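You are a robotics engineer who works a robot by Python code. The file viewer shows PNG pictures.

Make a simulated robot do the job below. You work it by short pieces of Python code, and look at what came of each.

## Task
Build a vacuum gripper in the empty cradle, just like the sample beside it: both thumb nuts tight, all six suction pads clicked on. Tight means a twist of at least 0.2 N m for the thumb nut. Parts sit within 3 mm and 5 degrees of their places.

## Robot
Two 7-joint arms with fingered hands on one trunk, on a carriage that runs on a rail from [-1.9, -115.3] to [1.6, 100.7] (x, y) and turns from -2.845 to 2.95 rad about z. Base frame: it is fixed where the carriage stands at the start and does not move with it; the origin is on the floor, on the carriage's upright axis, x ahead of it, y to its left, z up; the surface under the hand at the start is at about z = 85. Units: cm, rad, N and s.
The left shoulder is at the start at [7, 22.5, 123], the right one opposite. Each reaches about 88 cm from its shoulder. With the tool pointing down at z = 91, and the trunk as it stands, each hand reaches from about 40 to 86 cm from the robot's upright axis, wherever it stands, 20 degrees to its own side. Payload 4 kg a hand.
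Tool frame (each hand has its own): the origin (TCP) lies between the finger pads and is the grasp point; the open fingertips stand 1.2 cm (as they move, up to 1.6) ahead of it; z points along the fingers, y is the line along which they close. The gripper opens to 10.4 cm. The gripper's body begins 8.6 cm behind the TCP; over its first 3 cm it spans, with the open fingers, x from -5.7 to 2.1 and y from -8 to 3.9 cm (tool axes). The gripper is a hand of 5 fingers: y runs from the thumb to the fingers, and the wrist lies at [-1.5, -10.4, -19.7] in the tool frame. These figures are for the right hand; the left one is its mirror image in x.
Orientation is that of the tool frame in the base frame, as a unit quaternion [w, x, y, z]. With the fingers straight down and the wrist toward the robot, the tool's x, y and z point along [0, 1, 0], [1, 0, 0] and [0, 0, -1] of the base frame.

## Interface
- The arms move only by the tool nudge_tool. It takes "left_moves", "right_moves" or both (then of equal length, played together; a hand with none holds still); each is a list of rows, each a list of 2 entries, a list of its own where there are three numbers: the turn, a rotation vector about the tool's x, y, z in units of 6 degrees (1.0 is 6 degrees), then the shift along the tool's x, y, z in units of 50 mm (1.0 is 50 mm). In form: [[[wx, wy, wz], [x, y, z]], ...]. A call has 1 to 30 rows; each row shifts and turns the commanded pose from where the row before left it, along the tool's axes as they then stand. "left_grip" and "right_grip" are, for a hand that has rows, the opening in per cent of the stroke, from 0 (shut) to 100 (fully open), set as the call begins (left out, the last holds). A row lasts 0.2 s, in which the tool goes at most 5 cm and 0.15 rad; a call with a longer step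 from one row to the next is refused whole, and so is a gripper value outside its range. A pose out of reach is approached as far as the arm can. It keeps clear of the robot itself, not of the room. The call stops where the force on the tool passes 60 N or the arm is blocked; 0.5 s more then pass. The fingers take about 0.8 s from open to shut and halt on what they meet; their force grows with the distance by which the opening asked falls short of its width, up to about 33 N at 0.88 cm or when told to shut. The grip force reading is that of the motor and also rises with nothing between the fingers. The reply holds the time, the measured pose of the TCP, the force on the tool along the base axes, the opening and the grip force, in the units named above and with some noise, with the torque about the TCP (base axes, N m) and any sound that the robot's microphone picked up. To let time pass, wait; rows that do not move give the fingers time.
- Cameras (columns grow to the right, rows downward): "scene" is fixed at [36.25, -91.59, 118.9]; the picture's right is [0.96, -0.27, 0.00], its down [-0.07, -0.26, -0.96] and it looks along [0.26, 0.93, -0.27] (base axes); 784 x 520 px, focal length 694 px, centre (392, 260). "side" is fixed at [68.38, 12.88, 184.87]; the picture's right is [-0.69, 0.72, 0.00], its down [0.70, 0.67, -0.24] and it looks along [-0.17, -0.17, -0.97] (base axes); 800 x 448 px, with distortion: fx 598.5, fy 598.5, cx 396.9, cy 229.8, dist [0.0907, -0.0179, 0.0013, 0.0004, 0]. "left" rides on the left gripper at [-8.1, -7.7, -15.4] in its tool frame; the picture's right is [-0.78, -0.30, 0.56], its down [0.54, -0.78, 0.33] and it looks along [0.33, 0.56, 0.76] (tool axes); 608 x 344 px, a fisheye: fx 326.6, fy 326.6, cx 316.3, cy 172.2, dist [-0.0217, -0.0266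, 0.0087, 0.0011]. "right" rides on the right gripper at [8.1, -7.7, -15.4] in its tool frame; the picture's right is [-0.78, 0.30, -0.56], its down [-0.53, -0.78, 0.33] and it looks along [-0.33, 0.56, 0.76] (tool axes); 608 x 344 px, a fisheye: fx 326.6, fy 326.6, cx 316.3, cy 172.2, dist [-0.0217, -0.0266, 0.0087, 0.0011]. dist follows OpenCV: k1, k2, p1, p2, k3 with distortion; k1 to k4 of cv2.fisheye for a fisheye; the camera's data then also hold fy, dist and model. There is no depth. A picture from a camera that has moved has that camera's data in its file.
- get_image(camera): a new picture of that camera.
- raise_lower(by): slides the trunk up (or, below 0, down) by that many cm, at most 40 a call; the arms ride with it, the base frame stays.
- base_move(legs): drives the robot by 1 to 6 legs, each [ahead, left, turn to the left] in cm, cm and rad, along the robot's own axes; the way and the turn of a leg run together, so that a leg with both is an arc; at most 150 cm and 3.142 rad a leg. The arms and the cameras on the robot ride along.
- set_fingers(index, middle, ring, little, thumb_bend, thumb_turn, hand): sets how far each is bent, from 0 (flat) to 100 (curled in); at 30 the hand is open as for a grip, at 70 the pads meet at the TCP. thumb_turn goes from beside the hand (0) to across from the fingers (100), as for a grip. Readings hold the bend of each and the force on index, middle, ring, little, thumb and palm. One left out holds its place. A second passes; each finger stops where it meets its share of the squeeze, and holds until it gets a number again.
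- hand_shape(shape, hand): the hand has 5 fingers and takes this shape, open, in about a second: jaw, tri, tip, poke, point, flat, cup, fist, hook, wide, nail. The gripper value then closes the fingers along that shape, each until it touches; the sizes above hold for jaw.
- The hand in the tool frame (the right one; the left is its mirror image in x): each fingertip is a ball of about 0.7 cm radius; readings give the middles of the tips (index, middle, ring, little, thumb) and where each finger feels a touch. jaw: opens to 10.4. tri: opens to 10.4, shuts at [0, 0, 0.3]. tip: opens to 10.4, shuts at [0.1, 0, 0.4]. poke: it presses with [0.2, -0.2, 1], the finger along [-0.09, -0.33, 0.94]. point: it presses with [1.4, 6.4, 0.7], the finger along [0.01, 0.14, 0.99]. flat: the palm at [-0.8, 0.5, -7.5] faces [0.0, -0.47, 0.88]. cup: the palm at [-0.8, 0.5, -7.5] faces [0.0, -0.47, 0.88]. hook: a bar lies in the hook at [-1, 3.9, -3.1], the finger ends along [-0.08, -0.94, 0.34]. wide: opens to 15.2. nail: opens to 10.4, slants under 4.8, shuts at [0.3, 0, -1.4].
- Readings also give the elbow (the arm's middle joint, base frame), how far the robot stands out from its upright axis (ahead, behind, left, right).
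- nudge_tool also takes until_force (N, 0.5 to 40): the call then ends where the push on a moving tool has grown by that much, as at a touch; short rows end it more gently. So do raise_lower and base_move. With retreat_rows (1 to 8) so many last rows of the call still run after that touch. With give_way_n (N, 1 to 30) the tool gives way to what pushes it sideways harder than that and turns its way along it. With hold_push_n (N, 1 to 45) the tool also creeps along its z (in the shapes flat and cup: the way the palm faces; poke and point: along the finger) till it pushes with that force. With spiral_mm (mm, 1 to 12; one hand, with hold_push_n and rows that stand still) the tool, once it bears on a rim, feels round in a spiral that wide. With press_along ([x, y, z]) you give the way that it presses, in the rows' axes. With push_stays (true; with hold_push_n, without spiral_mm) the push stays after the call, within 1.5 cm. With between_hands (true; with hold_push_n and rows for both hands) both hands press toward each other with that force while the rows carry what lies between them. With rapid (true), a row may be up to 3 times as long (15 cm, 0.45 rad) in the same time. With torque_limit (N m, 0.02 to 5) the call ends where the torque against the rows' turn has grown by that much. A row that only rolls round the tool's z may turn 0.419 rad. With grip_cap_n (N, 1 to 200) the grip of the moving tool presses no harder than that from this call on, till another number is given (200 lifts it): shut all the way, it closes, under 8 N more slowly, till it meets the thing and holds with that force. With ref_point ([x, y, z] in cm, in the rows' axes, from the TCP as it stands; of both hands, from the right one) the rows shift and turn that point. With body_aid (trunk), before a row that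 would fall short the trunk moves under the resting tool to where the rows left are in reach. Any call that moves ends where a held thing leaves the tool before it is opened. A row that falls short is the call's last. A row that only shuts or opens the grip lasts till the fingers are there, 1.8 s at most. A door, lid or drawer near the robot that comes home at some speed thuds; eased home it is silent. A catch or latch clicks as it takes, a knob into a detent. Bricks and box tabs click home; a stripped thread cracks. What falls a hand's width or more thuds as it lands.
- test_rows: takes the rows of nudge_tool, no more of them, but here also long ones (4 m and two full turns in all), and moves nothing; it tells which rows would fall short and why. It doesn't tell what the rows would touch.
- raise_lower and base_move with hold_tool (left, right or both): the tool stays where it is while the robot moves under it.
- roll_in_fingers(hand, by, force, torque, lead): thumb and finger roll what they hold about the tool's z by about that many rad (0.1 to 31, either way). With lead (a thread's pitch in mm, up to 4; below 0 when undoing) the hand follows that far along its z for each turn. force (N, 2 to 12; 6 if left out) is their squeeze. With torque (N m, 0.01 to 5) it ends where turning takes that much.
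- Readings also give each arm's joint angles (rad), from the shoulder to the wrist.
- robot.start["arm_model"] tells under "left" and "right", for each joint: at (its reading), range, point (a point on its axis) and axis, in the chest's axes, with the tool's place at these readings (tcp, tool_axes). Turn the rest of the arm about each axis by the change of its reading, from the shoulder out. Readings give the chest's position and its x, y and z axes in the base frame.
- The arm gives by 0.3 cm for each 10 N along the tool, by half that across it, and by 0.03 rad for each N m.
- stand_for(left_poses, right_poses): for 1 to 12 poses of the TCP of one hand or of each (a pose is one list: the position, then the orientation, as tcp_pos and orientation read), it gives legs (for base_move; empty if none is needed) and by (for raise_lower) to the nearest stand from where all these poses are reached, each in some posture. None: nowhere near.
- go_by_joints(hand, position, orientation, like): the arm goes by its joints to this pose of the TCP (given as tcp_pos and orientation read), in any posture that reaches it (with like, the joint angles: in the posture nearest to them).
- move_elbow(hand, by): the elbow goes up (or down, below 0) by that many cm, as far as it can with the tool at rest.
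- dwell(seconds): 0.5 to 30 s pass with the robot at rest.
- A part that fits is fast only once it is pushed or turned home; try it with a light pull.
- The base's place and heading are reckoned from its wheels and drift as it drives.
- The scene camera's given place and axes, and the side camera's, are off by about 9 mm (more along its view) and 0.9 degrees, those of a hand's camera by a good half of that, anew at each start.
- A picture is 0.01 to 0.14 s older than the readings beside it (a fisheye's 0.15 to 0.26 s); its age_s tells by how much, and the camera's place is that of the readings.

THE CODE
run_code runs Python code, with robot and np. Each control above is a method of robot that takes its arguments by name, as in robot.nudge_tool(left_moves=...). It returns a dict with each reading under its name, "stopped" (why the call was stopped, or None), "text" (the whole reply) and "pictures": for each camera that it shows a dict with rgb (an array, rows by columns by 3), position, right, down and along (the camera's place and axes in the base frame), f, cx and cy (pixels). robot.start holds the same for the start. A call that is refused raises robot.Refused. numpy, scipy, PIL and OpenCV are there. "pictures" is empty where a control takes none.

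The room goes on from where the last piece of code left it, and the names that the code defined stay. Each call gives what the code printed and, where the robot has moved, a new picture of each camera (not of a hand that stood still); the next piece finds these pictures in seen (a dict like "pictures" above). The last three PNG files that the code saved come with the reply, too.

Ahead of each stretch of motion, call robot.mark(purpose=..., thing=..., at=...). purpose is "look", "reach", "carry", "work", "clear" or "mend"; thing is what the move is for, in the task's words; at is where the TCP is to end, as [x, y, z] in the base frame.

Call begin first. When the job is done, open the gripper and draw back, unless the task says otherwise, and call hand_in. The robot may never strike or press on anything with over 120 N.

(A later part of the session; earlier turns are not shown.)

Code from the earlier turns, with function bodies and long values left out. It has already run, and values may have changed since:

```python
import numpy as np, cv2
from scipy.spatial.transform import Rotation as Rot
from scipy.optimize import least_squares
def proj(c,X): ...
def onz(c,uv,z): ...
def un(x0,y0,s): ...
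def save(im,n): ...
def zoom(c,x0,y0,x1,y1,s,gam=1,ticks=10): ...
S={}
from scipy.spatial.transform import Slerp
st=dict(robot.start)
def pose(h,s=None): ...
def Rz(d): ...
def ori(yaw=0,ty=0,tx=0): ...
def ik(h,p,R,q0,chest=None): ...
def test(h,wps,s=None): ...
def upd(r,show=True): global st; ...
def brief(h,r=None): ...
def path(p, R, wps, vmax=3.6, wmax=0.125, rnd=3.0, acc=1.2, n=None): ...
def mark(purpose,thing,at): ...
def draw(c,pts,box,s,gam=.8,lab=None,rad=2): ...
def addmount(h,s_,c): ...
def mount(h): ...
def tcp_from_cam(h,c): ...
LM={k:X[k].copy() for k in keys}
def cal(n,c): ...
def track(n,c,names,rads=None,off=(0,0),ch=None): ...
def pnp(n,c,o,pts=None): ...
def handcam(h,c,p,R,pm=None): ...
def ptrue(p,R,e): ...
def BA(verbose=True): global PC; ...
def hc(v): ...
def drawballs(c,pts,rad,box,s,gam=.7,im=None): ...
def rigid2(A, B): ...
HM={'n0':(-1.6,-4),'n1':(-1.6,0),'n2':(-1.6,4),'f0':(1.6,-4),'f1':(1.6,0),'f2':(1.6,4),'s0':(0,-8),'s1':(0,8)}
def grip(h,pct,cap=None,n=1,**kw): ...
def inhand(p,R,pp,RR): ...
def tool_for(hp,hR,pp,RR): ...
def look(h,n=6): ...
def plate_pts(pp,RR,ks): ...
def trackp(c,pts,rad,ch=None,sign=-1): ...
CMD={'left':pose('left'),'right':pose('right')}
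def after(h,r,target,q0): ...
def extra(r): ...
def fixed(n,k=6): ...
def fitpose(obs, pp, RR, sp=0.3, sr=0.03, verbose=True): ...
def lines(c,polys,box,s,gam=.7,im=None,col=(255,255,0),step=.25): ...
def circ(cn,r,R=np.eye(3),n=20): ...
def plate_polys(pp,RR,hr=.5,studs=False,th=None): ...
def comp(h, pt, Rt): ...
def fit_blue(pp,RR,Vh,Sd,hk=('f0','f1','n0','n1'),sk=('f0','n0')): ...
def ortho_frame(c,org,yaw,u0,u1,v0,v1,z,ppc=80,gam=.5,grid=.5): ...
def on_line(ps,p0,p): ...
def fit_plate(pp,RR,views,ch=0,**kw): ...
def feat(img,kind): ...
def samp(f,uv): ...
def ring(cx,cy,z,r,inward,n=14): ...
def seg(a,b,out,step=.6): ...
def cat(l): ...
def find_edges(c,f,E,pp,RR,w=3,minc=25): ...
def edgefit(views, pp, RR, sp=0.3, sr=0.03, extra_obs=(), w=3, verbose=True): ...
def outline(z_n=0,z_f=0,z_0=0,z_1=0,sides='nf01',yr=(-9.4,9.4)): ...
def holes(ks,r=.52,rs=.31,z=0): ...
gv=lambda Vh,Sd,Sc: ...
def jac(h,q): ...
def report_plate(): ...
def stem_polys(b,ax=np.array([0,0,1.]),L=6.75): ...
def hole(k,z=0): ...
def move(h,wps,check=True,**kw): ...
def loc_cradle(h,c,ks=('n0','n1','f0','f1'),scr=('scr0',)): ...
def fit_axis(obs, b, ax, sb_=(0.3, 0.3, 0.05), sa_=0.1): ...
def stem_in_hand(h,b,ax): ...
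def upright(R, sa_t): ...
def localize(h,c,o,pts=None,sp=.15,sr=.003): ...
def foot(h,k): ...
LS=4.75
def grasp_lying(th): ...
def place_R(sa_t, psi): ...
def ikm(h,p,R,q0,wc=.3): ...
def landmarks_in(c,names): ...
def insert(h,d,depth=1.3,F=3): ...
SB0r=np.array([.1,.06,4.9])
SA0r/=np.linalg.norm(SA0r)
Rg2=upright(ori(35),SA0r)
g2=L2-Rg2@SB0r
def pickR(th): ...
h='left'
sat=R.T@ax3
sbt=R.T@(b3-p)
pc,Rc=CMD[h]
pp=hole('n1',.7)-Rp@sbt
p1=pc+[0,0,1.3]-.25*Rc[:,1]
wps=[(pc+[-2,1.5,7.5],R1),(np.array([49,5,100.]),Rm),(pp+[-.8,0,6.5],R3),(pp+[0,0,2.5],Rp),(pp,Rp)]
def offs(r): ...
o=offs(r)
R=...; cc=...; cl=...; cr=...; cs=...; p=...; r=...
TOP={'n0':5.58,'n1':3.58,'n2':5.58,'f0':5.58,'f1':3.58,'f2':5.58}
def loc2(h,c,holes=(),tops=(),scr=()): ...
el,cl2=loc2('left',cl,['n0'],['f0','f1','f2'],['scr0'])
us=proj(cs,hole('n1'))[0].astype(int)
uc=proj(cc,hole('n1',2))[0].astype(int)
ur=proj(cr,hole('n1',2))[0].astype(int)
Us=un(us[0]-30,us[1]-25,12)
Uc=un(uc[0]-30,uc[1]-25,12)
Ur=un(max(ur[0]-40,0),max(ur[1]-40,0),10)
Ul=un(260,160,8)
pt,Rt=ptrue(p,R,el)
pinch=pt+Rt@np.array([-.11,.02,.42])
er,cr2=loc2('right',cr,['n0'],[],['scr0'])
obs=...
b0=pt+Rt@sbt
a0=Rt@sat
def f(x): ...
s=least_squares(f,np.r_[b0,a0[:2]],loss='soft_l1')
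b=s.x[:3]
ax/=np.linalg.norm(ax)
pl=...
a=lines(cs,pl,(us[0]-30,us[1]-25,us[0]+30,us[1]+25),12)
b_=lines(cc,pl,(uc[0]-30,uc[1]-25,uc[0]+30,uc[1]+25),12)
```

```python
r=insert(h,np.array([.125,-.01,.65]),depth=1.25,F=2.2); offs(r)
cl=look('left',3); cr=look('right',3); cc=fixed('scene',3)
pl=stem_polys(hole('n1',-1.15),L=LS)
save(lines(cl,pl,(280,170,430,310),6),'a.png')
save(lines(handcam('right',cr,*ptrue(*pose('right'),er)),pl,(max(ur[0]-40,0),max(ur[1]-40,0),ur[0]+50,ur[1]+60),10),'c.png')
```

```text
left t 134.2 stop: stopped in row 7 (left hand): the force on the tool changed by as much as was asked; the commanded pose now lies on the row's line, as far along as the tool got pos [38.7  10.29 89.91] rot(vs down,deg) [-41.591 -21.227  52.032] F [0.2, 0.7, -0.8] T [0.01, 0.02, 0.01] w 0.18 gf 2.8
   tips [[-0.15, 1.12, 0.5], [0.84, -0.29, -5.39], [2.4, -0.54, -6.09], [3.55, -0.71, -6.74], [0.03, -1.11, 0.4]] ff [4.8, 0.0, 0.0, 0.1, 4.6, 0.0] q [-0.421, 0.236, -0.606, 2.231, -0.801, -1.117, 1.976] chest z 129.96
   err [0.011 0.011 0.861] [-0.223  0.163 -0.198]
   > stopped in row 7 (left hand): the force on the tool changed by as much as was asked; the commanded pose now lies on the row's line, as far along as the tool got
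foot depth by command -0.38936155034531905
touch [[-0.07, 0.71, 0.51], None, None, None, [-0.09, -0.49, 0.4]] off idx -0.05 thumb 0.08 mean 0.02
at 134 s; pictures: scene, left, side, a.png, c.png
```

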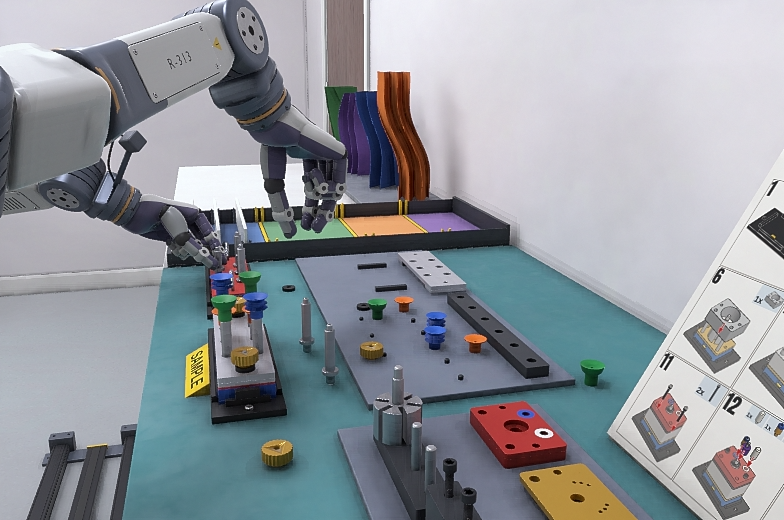

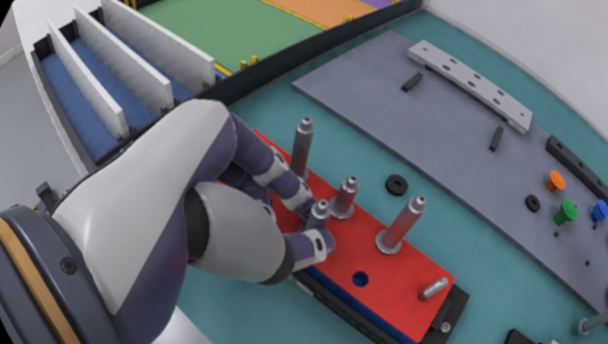

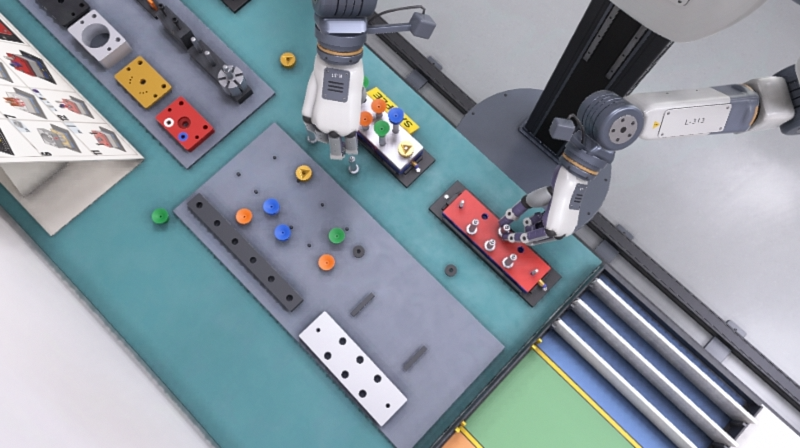

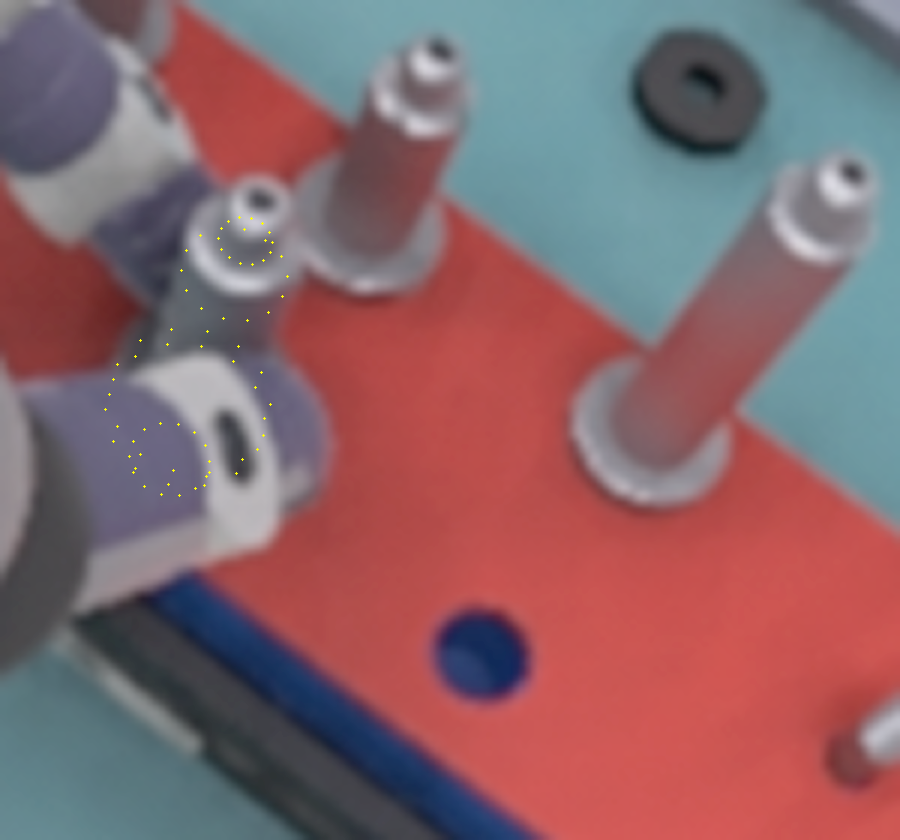

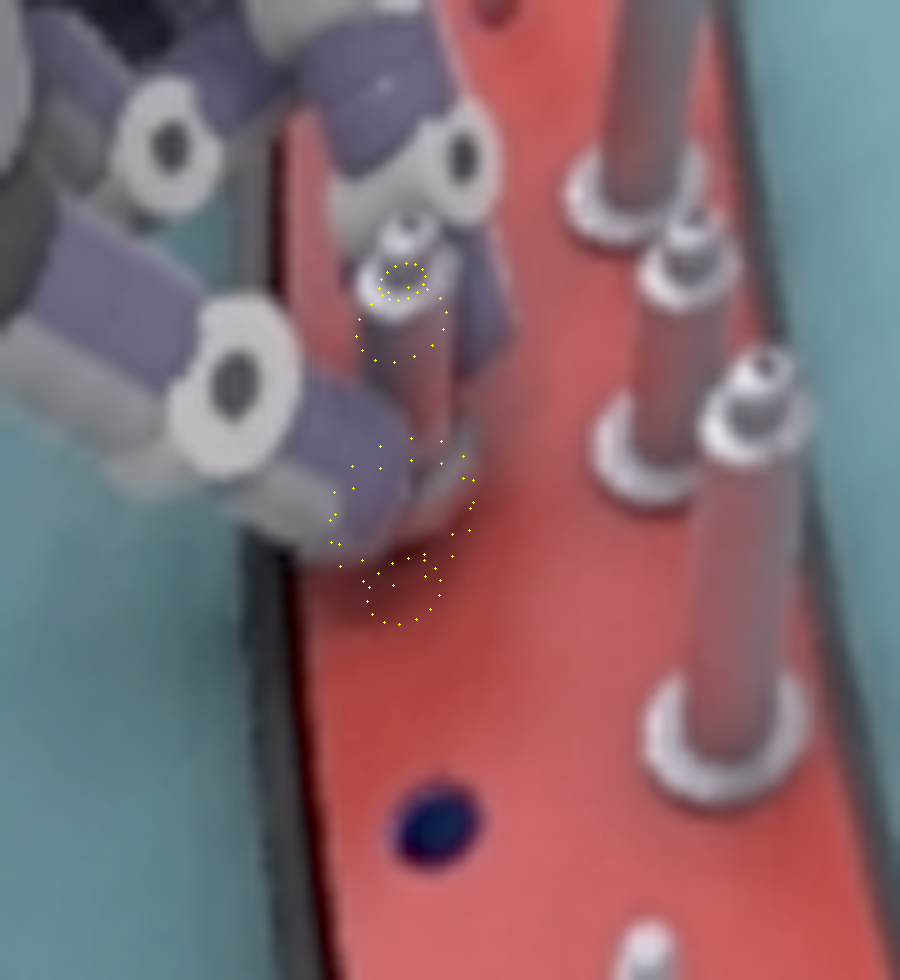

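```python
pc,Rc=CMD[h]
r=move(h,[(pc-[0,0,.85],Rc)],vmax=.25,acc=.15,until_force=3.5,hold=1); print(pc[2]-CMD[h][0][2]); offs(r)
cr=look('right',3)
save(lines(handcam('right',cr,*ptrue(*pose('right'),er)),pl,(max(ur[0]-40,0),max(ur[1]-40,0),ur[0]+50,ur[1]+60),10),'c.png')
```

```text
left t 135.6 stop: None pos [38.77 10.38 89.07] rot(vs down,deg) [-41.591 -21.227  52.032] F [0.0, 0.9, -0.2] T [-0.01, -0.01, 0.01] w 0.18 gf 2.8
   tips [[-0.15, 1.12, 0.5], [0.84, -0.29, -5.39], [2.4, -0.54, -6.09], [3.55, -0.71, -6.74], [0.03, -1.11, 0.4]] ff [4.8, 0.0, 0.1, 0.0, 4.7, 0.0] q [-0.424, 0.236, -0.6, 2.208, -0.808, -1.096, 1.995] chest z 129.96
   err [0.081 0.101 0.01 ] [-0.223  0.163 -0.198]
0.8499999999999943
touch [[-0.12, 0.67, 0.53], None, None, None, [0.05, -0.52, 0.38]] off idx 0.00 thumb -0.03 mean -0.01
at 136 s; pictures: scene, left, side, c.png
```

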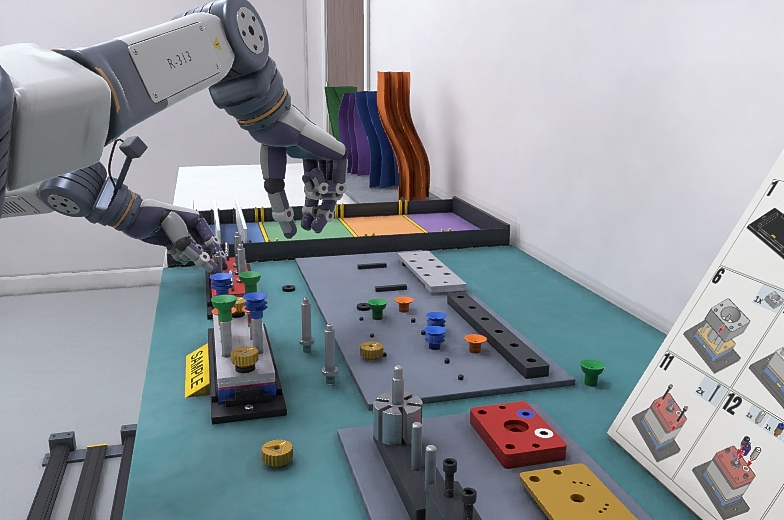

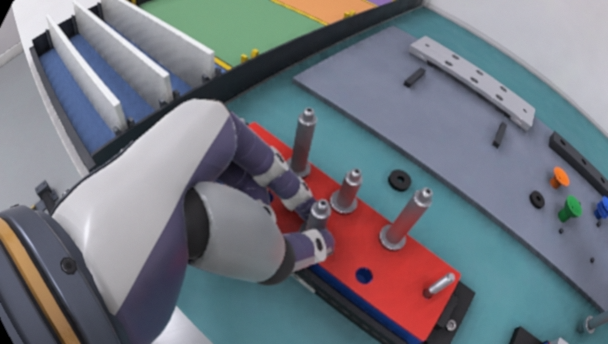

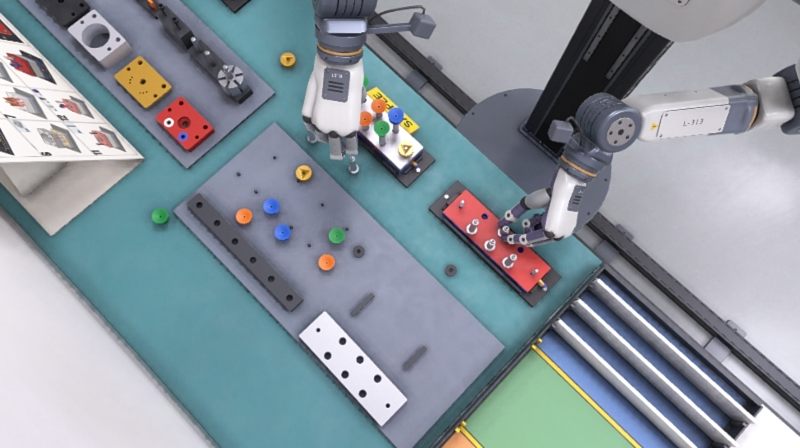

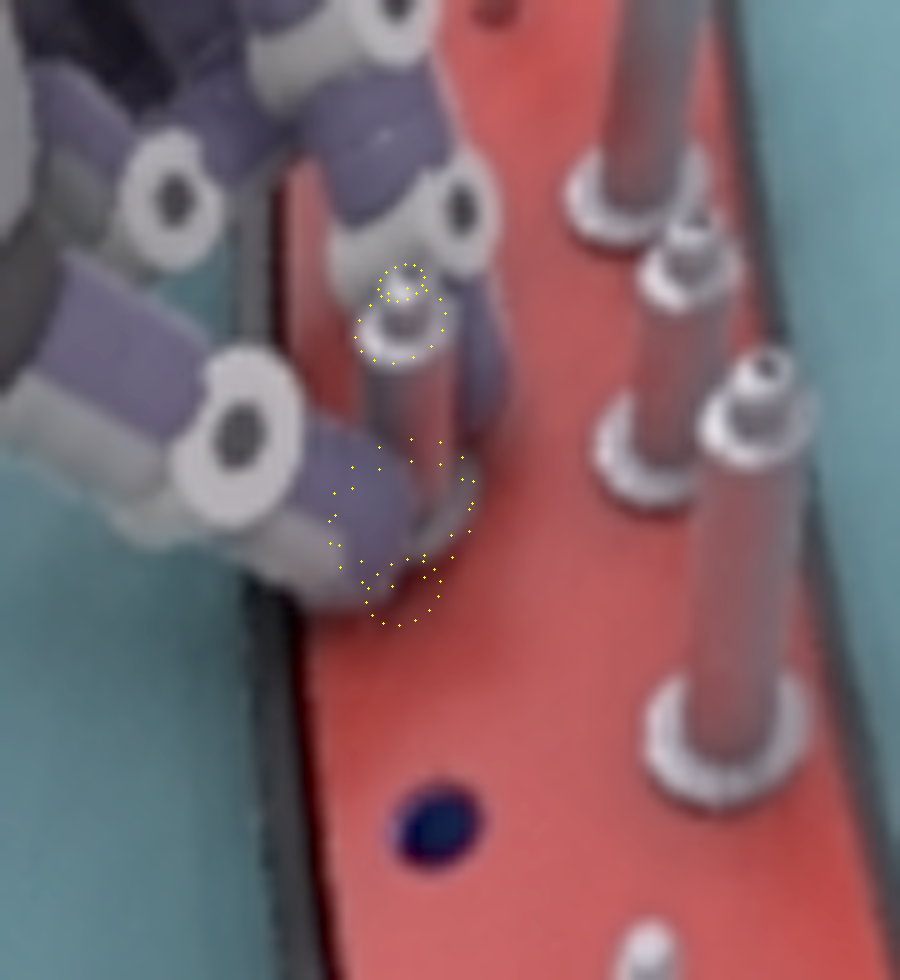

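```python
cs=fixed('side',6); cl=look('left',6); cc=fixed('scene',6)
el,cl2=loc2('left',cl,['n0'],['f0','f1','f2'],['scr0'])
allk=list(HM)
PP,PR=fit_plate(np.array([71.2,7.49,87.17]),Rz(-1.1),[(cs,allk,.3)]) [:2]
print(PP,np.degrees(Rot.from_matrix(PR).as_rotvec()))
pl=plate_polys(PP,PR,th=1.1)
save(lines(cs,pl,(280,290,430,440),7),'a.png'); save(lines(cl2,pl,(390,20,560,150),7),'b.png'); save(lines(cc,pl,(380,235,490,305),11),'c.png')
```

```text
loc e [ 0.033 -0.01   0.058] [ 0.038 -0.172  0.152] res [0.1 0.5 0.  0.4 0.4]
fit [71.548  7.454 87.116] rot [ 0.392  0.041 -1.94 ] sd [0.017 0.021 0.23 ] [1.479 1.689 0.187] res [ 0.2 -0.  -0.   0.1 -0.   0.1 -0.  -0.1 -0.   0.  -0.1  0.1 -0.2 -0.2  0.3 -0.2]
[71.548  7.454 87.116] [ 0.392  0.041 -1.94 ]
at 136 s; pictures: a.png, b.png, c.png
```

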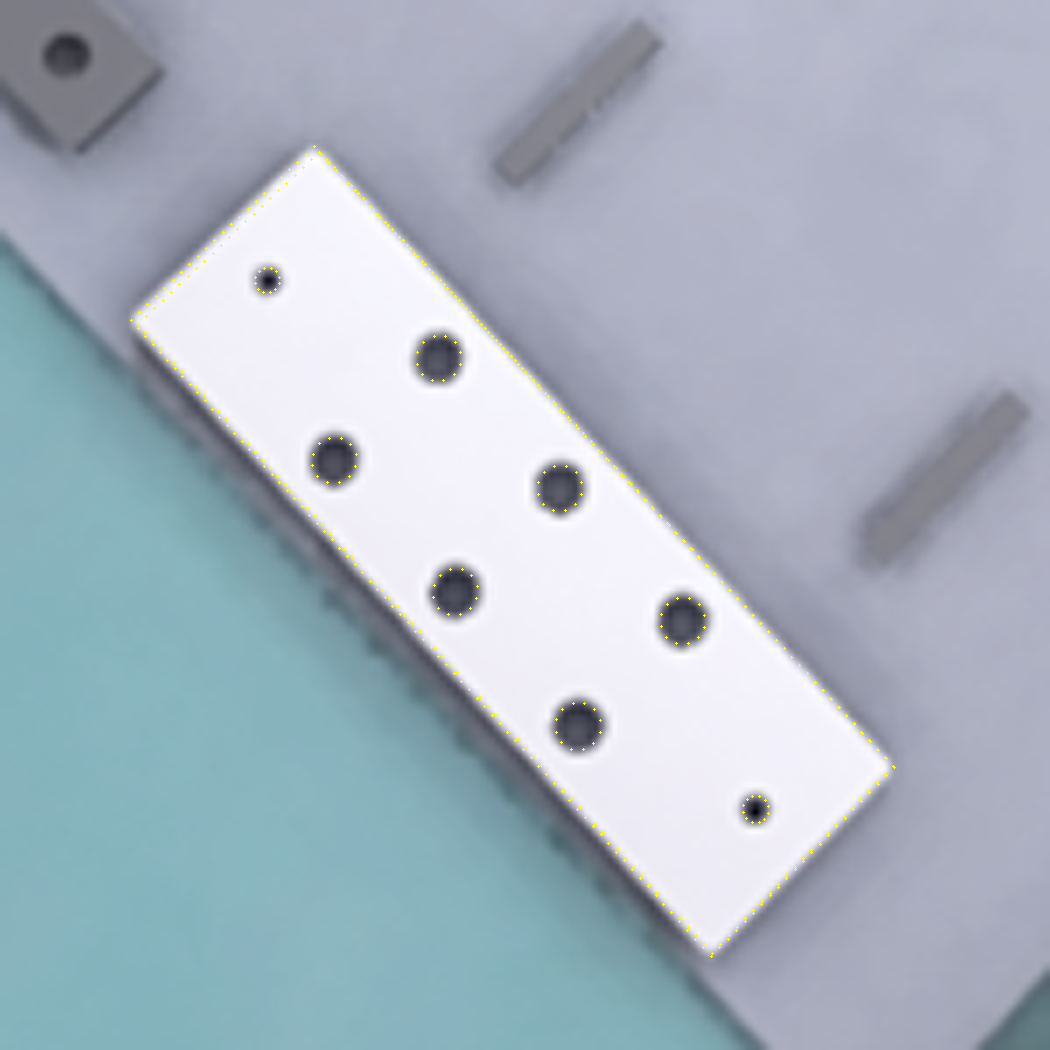

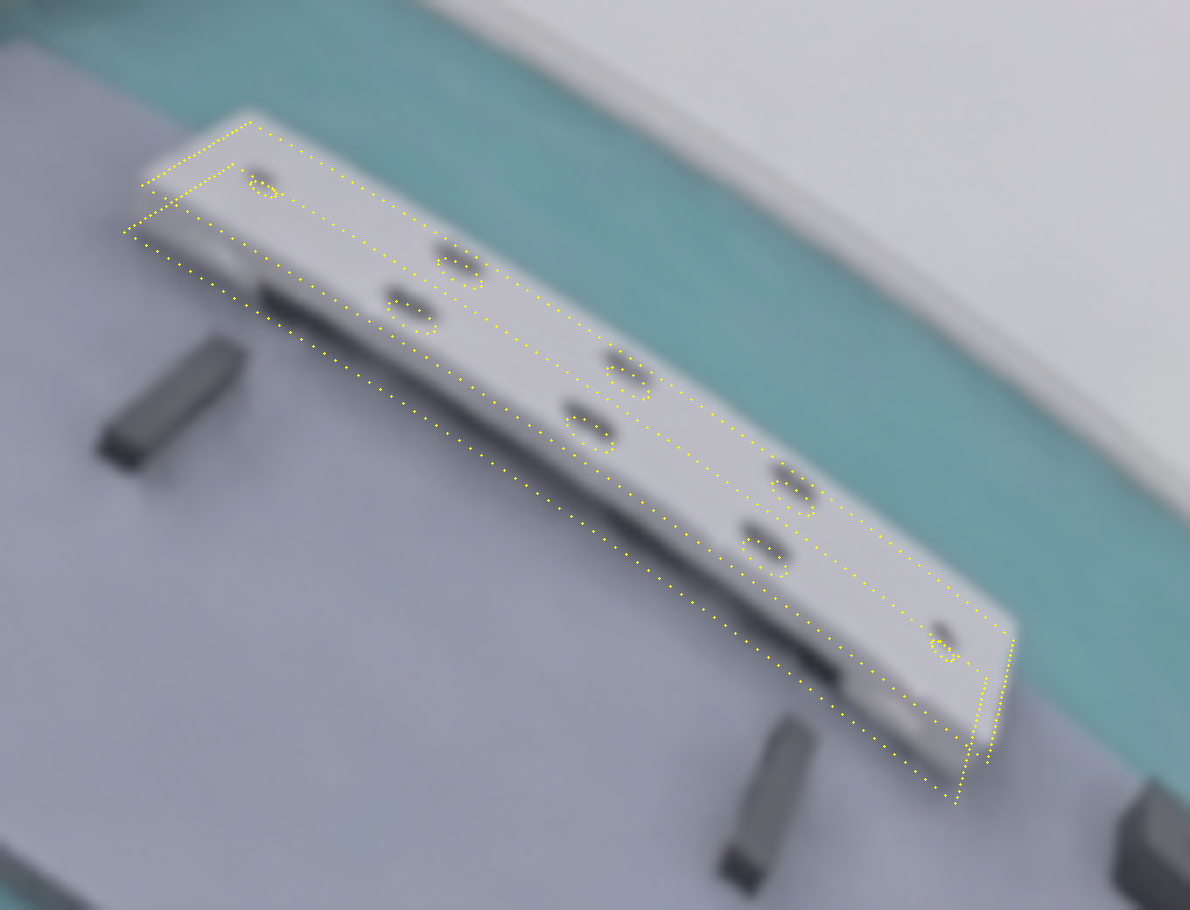

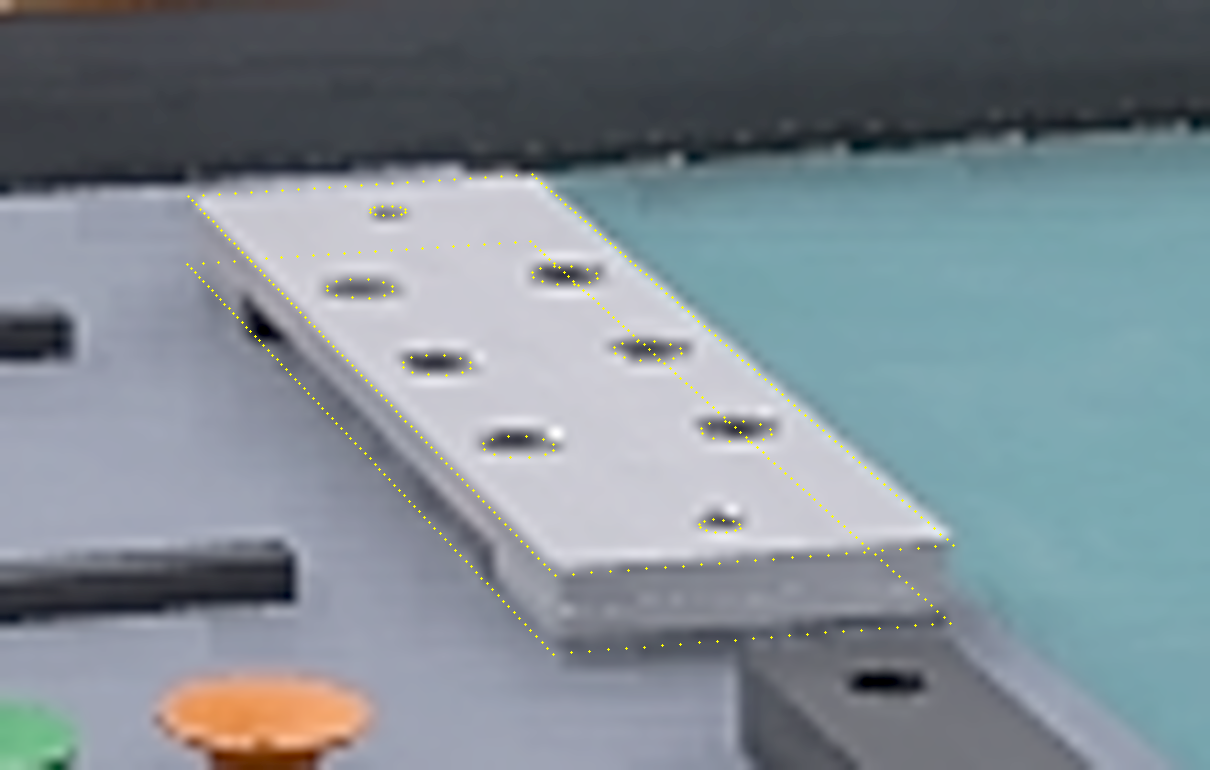

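```python
PP,PR=fit_plate(np.array([71.55,7.45,87.17]),Rz(-1.94),[(cs,allk,.3),(cc,['n0','n1','n2','f0','f1','f2'],.3)],sr=.002)
save(zoom(cl2,390,20,560,150,7,1.),'a.png')
save(zoom(cc,380,235,490,305,11,1.),'b.png')
cr=look('right',6); save(zoom(cr,40,190,240,344,6,.9),'c.png')
```

```text
fit [71.55   7.456 87.152] rot [ 0.     0.007 -1.966] sd [0.013 0.016 0.021] [0.109 0.113 0.095] res [ 0.1 -0.  -0.1  0.1  0.   0.1 -0.1 -0.  -0.1  0.1 -0.2  0.2 -0.4 -0.4  0.3  0.   0.5  0.4  0.3  0.  -0.1  0.   0.  -0.2 -0.8 -0.2 -0.5 -0. ]
at 136 s; pictures: a.png, b.png, c.png
```

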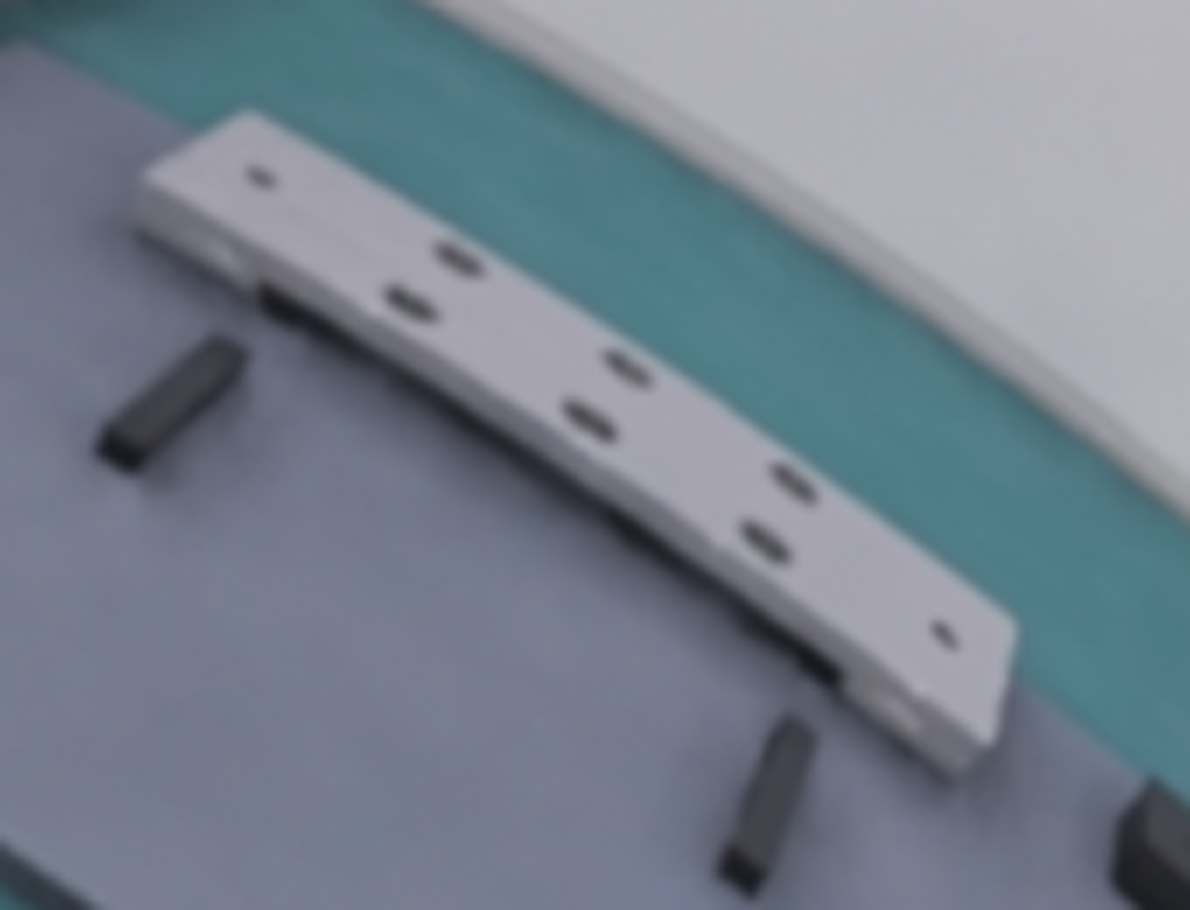

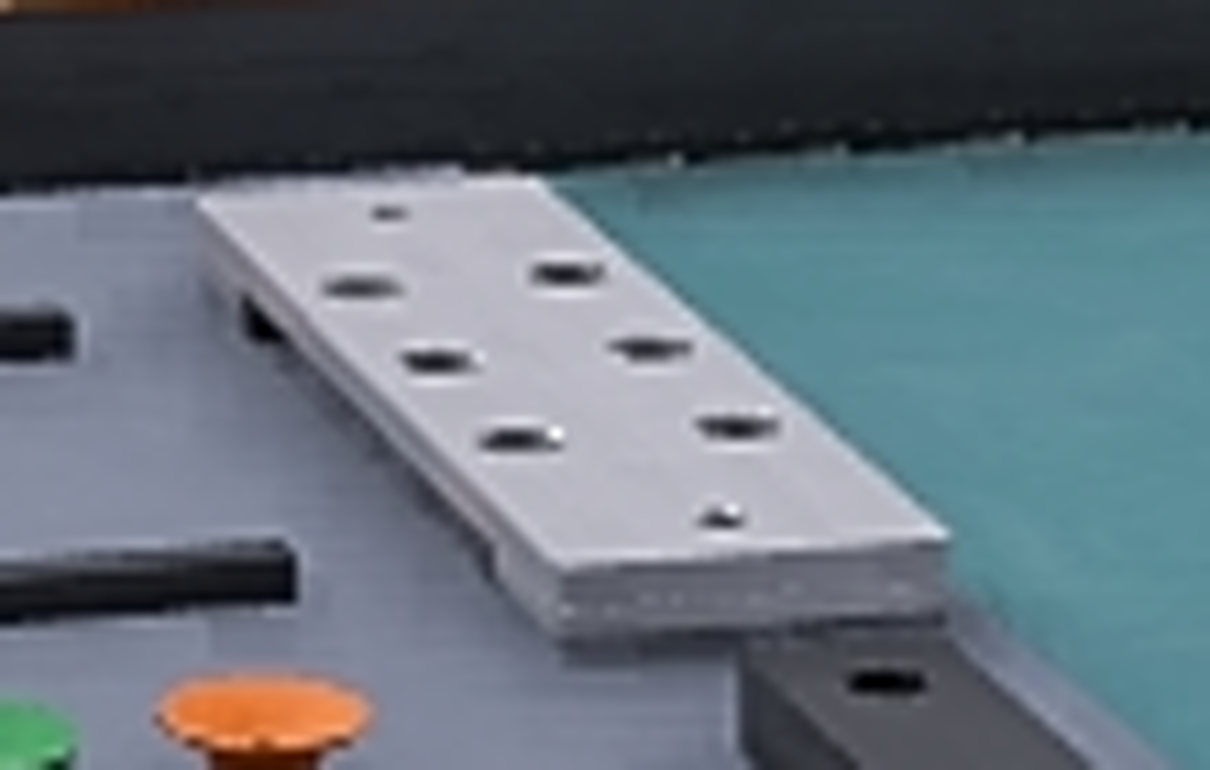

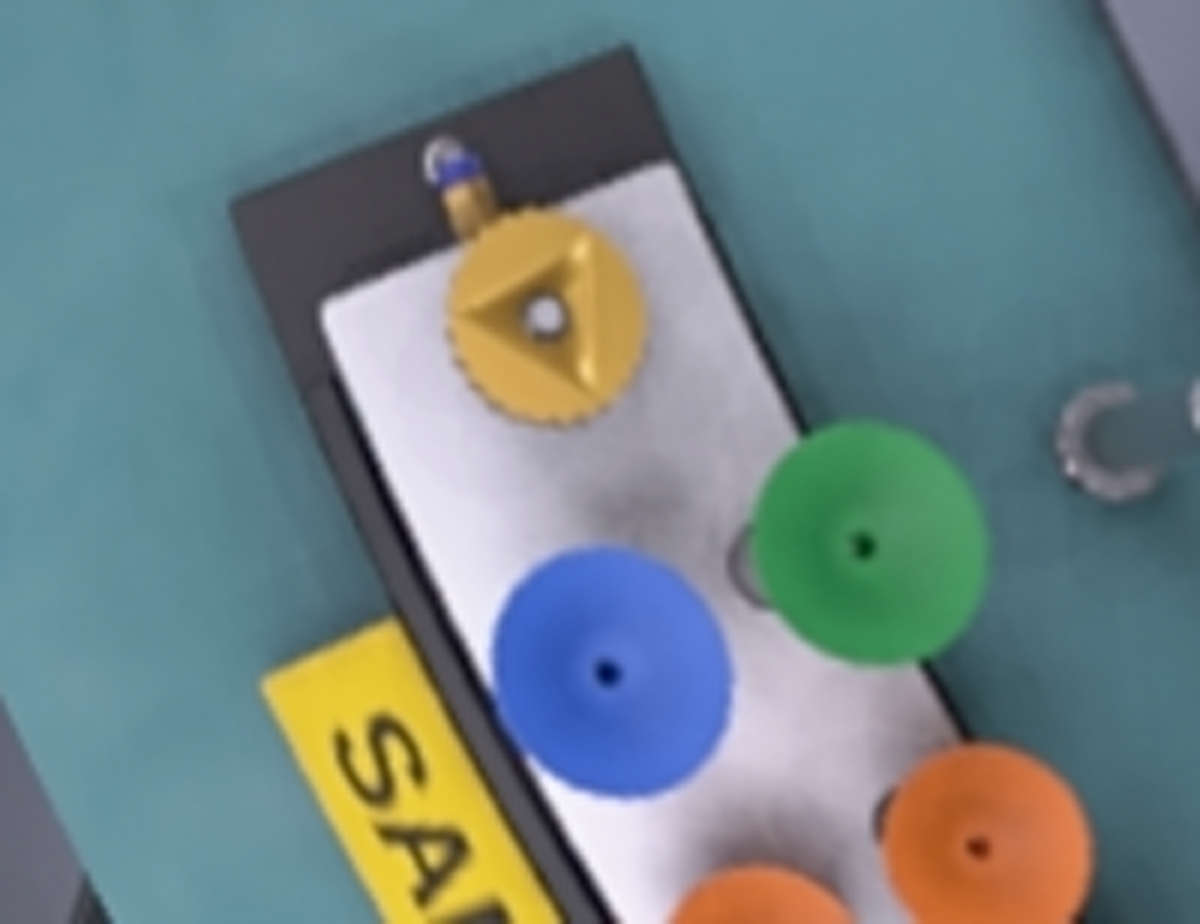

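```python
h='left'; pc,Rc=CMD[h]
yawP=np.degrees(Rot.from_matrix(PR).as_rotvec())[2]
Rpl=ori(yawP,ty=-4); gpl=PP+PR@np.array([0,-1.0,0]); gpl[2]=87.17
Rmid=Slerp([0,1],Rot.from_matrix([Rc,Rpl]))
wps=[(pc+[-.8,.6,4.2],Rc),(np.array([41,10.5,99.5]),Rmid(.15).as_matrix()),(np.array([58,8,98.]),Rmid(.75).as_matrix()),(gpl+[0,0,4.5],Rpl)]
print(test(h,wps+[(gpl,Rpl)]))
mark('clear','short stem',wps[0][0])
r=grip(h,17)
mark('reach','grey clamp plate',wps[-1][0])
r=move(h,wps,vmax=4.2,wmax=.14,hold=0)
upd(robot.hand_shape(shape='jaw',hand=h)); brief(h)
```

```text
every row is in reach
left fingertips at the last pose, as now bent (base frame): [[72.6, 6.2, 86.8], [71.2, 7.6, 92.6], [71.1, 9.3, 93.2], [70.9, 10.5, 93.7], [70.4, 6.4, 86.9]]
left t 137.0 stop: None pos [38.77 10.37 89.1 ] rot(vs down,deg) [-41.591 -21.227  52.032] F [0.1, -0.3, -0.2] T [-0.02, 0.02, 0.03] w 1.84 gf 0.2
   tips [[-0.04, 1.63, 0.35], [0.77, -0.24, -4.86], [2.48, -0.57, -5.73], [3.66, -0.66, -6.35], [0.08, -1.72, 0.34]] ff [0.1, 0.1, 0.0, 0.0, 0.0, 0.0] q [-0.422, 0.236, -0.602, 2.208, -0.808, -1.098, 1.995] chest z 129.96
left t 140.5 stop: None pos [71.64  6.5  91.78] rot(vs down,deg) [-3.972  0.243 -2.189] F [0.2, 0.8, -0.2] T [0.02, 0.01, -0.02] w 1.83 gf 0.1
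   tips [[-0.04, 1.63, 0.35], [0.94, -0.32, -4.68], [2.57, -0.72, -5.59], [3.69, -0.88, -6.21], [0.08, -1.72, 0.34]] ff [0.1, 0.1, 0.1, 0.1, 0.0, 0.0] q [0.85, 0.12, -0.717, 1.068, 0.318, -1.115, 0.576] chest z 129.95
   err [0.124 0.044 0.11 ] [ 0.031  0.166 -0.229]
left t 141.4 stop: None pos [71.6   6.37 91.77] rot(vs down,deg) [-3.891  0.162 -2.026] F [0.8, -0.1, -0.1] T [-0.02, -0.05, -0.01] w 10.11 gf 0.1
   tips [[-0.34, 5.79, 0.3], [1.12, 5.35, 0.42], [2.86, 5.4, 0.13], [4.39, 4.84, -1.42], [0.0, -5.86, 0.19]] ff [0.0, 0.0, 0.0, 0.0, 0.0, 0.0] q [0.848, 0.122, -0.717, 1.07, 0.318, -1.115, 0.578] chest z 129.95
at 141 s; pictures: scene, left, side
```

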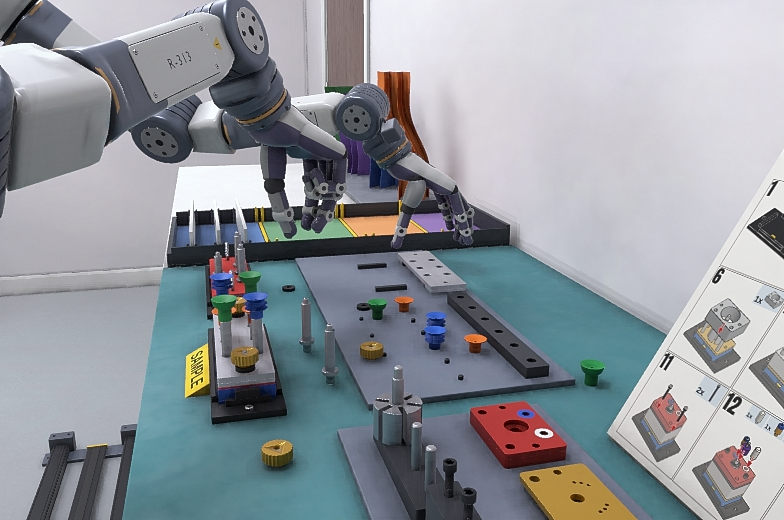

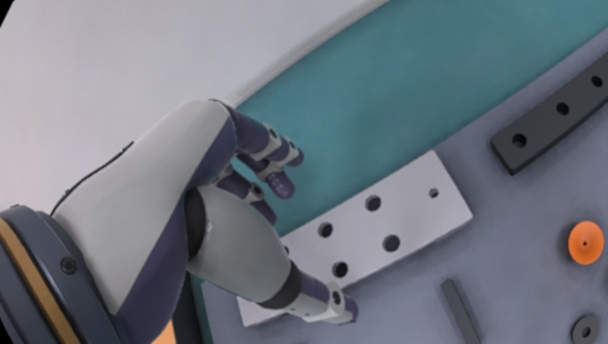

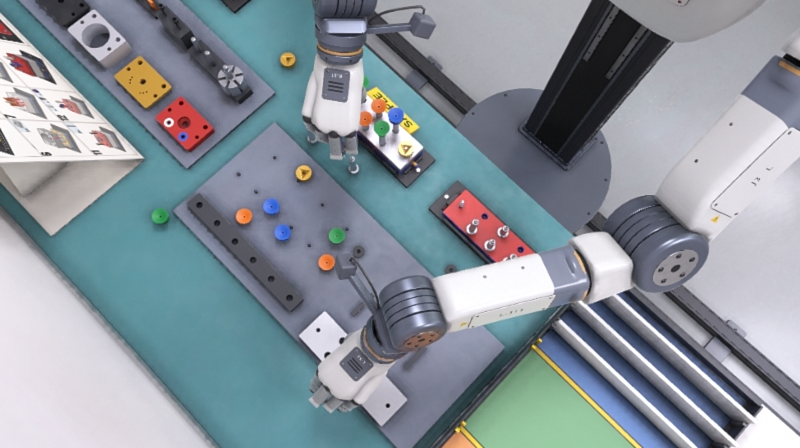

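```python
h='right'; print(g2,CMD[h][0],pose(h)[0],SB0r,SA0r,{k:v for k,v in S.items()}); print(st['left_elbow'])
upd(robot.dwell(seconds=.5)) if False else None
cr=look('right',6); cs=fixed('side',6); cc=fixed('scene',6)
bL2=np.array([47.97,-15.71,85.07]); bL3=np.array([48.97,-24.76,85.07])
pl=stem_polys(bL2)+stem_polys(bL3)
save(lines(cr,pl,(190,230,350,344),7),'a.png'); save(lines(cc,pl,(280,285,360,395),9),'b.png'); save(lines(cs,pl,(310,110,390,190),10),'c.png')
```

```text
[ 47.853 -15.856  89.998] [ 47.853 -15.856 100.598] [ 47.81 -15.74 100.68] [0.1  0.06 4.9 ] [-0.01   0.025 -1.   ] {'L1': array([34.088,  5.098, 91.921]), 'L2': array([ 47.973, -15.709,  91.824]), 'L3': array([ 48.965, -24.758,  91.879]), 'L4': array([80.063,  5.563, 91.847]), 'S1': array([ 82.928, -21.77 ,  89.844])}
[33.55, 25.19, 108.68]
at 141 s; pictures: a.png, b.png, c.png
```

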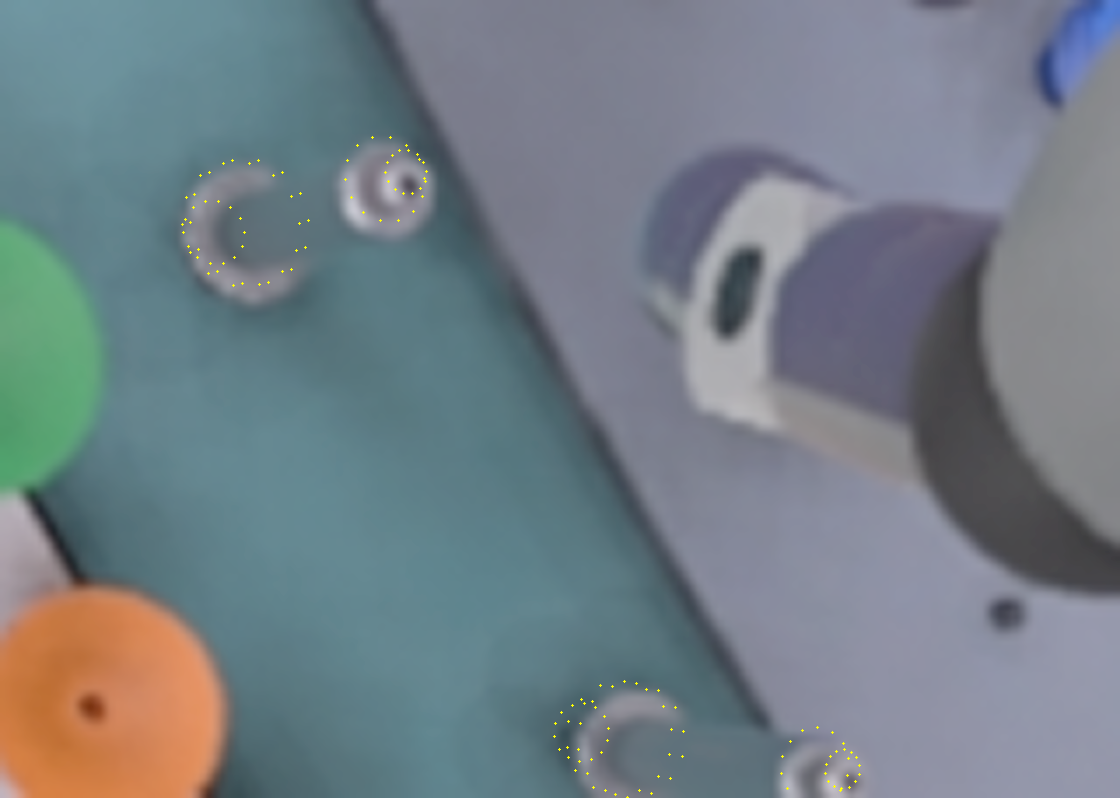

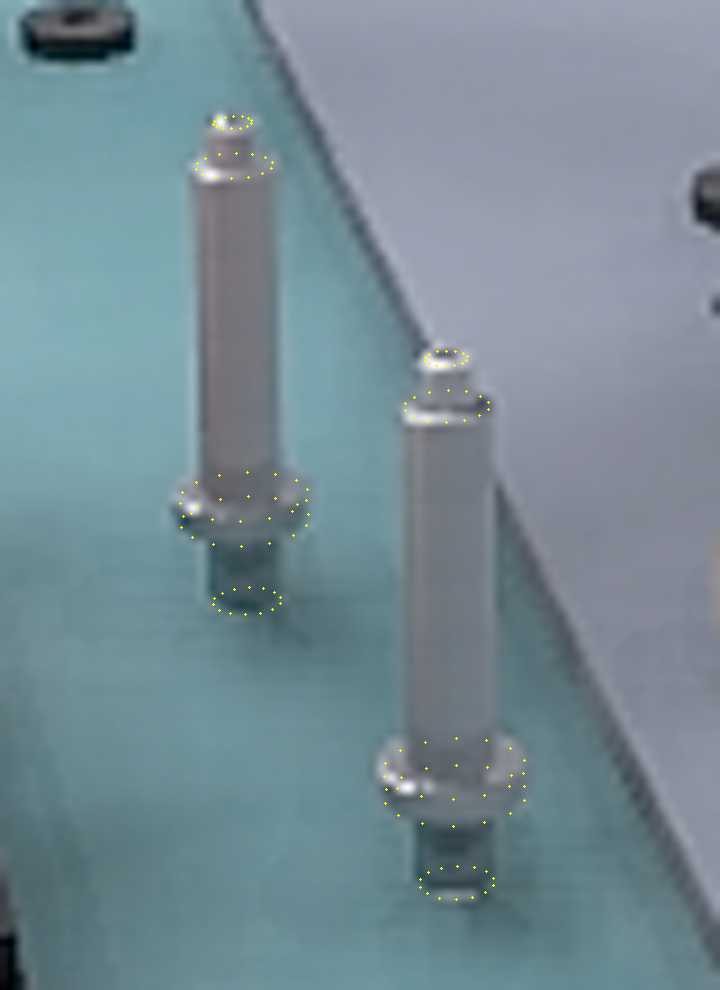

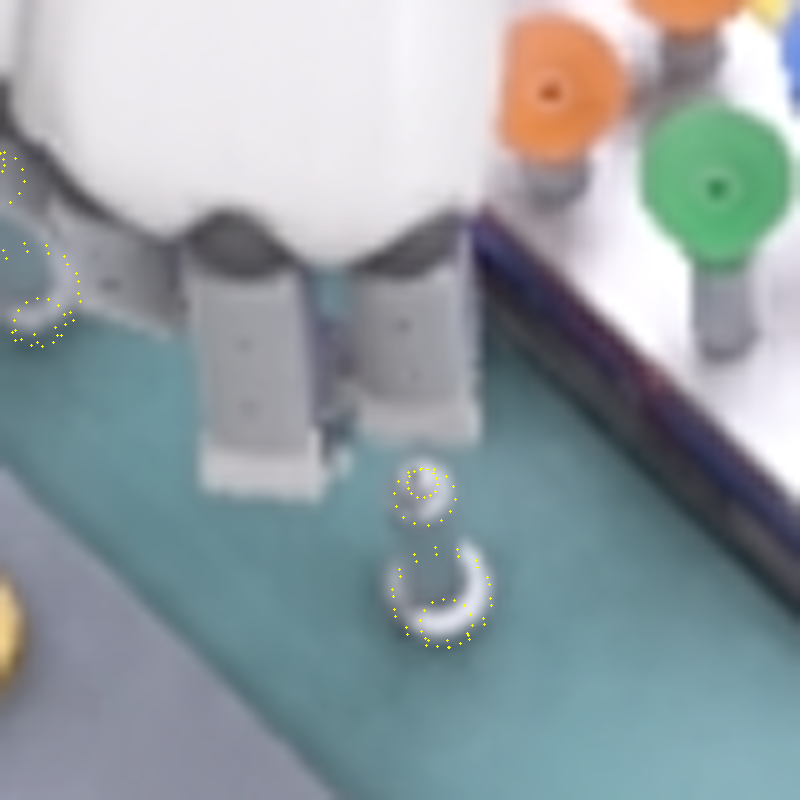

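```python
def aim_stem(h,c,btm,SB,SA,L=6.75):
    # where the command must go so that the standing stem lies at SB in the hand
    p,R=pose(h); top=btm+[0,0,L]; uv=trackp(c,{'t':top},.2,None,-1)['t']; t=onz(c,uv,top[2]); print('top seen - model',t-top)
    want=t-[0,0,L]-R@SB; return CMD[h][0]+(want-p)
print(Rg2@SA0r, Rg2@SB0r)
pc,Rc=CMD[h]; g=aim_stem(h,cr,bL2,SB0r,SA0r); print(g)
Rn=upright(ori(90),SA0r); pn=hole('n2',.55)-Rn@SB0r
print(test(h,[(g,Rc),(g+[0,0,9],Rc),(np.array([44,0,101.]),Rz(-25)@Rn),(pn+[0,0,6],Rn),(pn,Rn),(pn-[0,0,1.7],Rn)]))
```

```text
[0. 0. 1.] [ 0.12   0.146 -4.898]
top seen - model [-0.04  -0.167  0.   ]
[ 47.845 -16.116  89.886]
right hand would fall short: row 4 (row 4: the arm would meet the other arm; short by 0.8 cm and 0.017 rad; another posture of the arm reaches the last pose; with body_aid the robot looks for a place from which the rows are in reach)
right fingertips at the last pose, as now bent (base frame): [[38.3, 15.6, 91.1], [40.1, 15.7, 91.1], [41.7, 13.1, 97.1], [42.9, 13.0, 97.7], [39.2, 12.3, 91.1]]
at 141 s; pictures: scene, side
```

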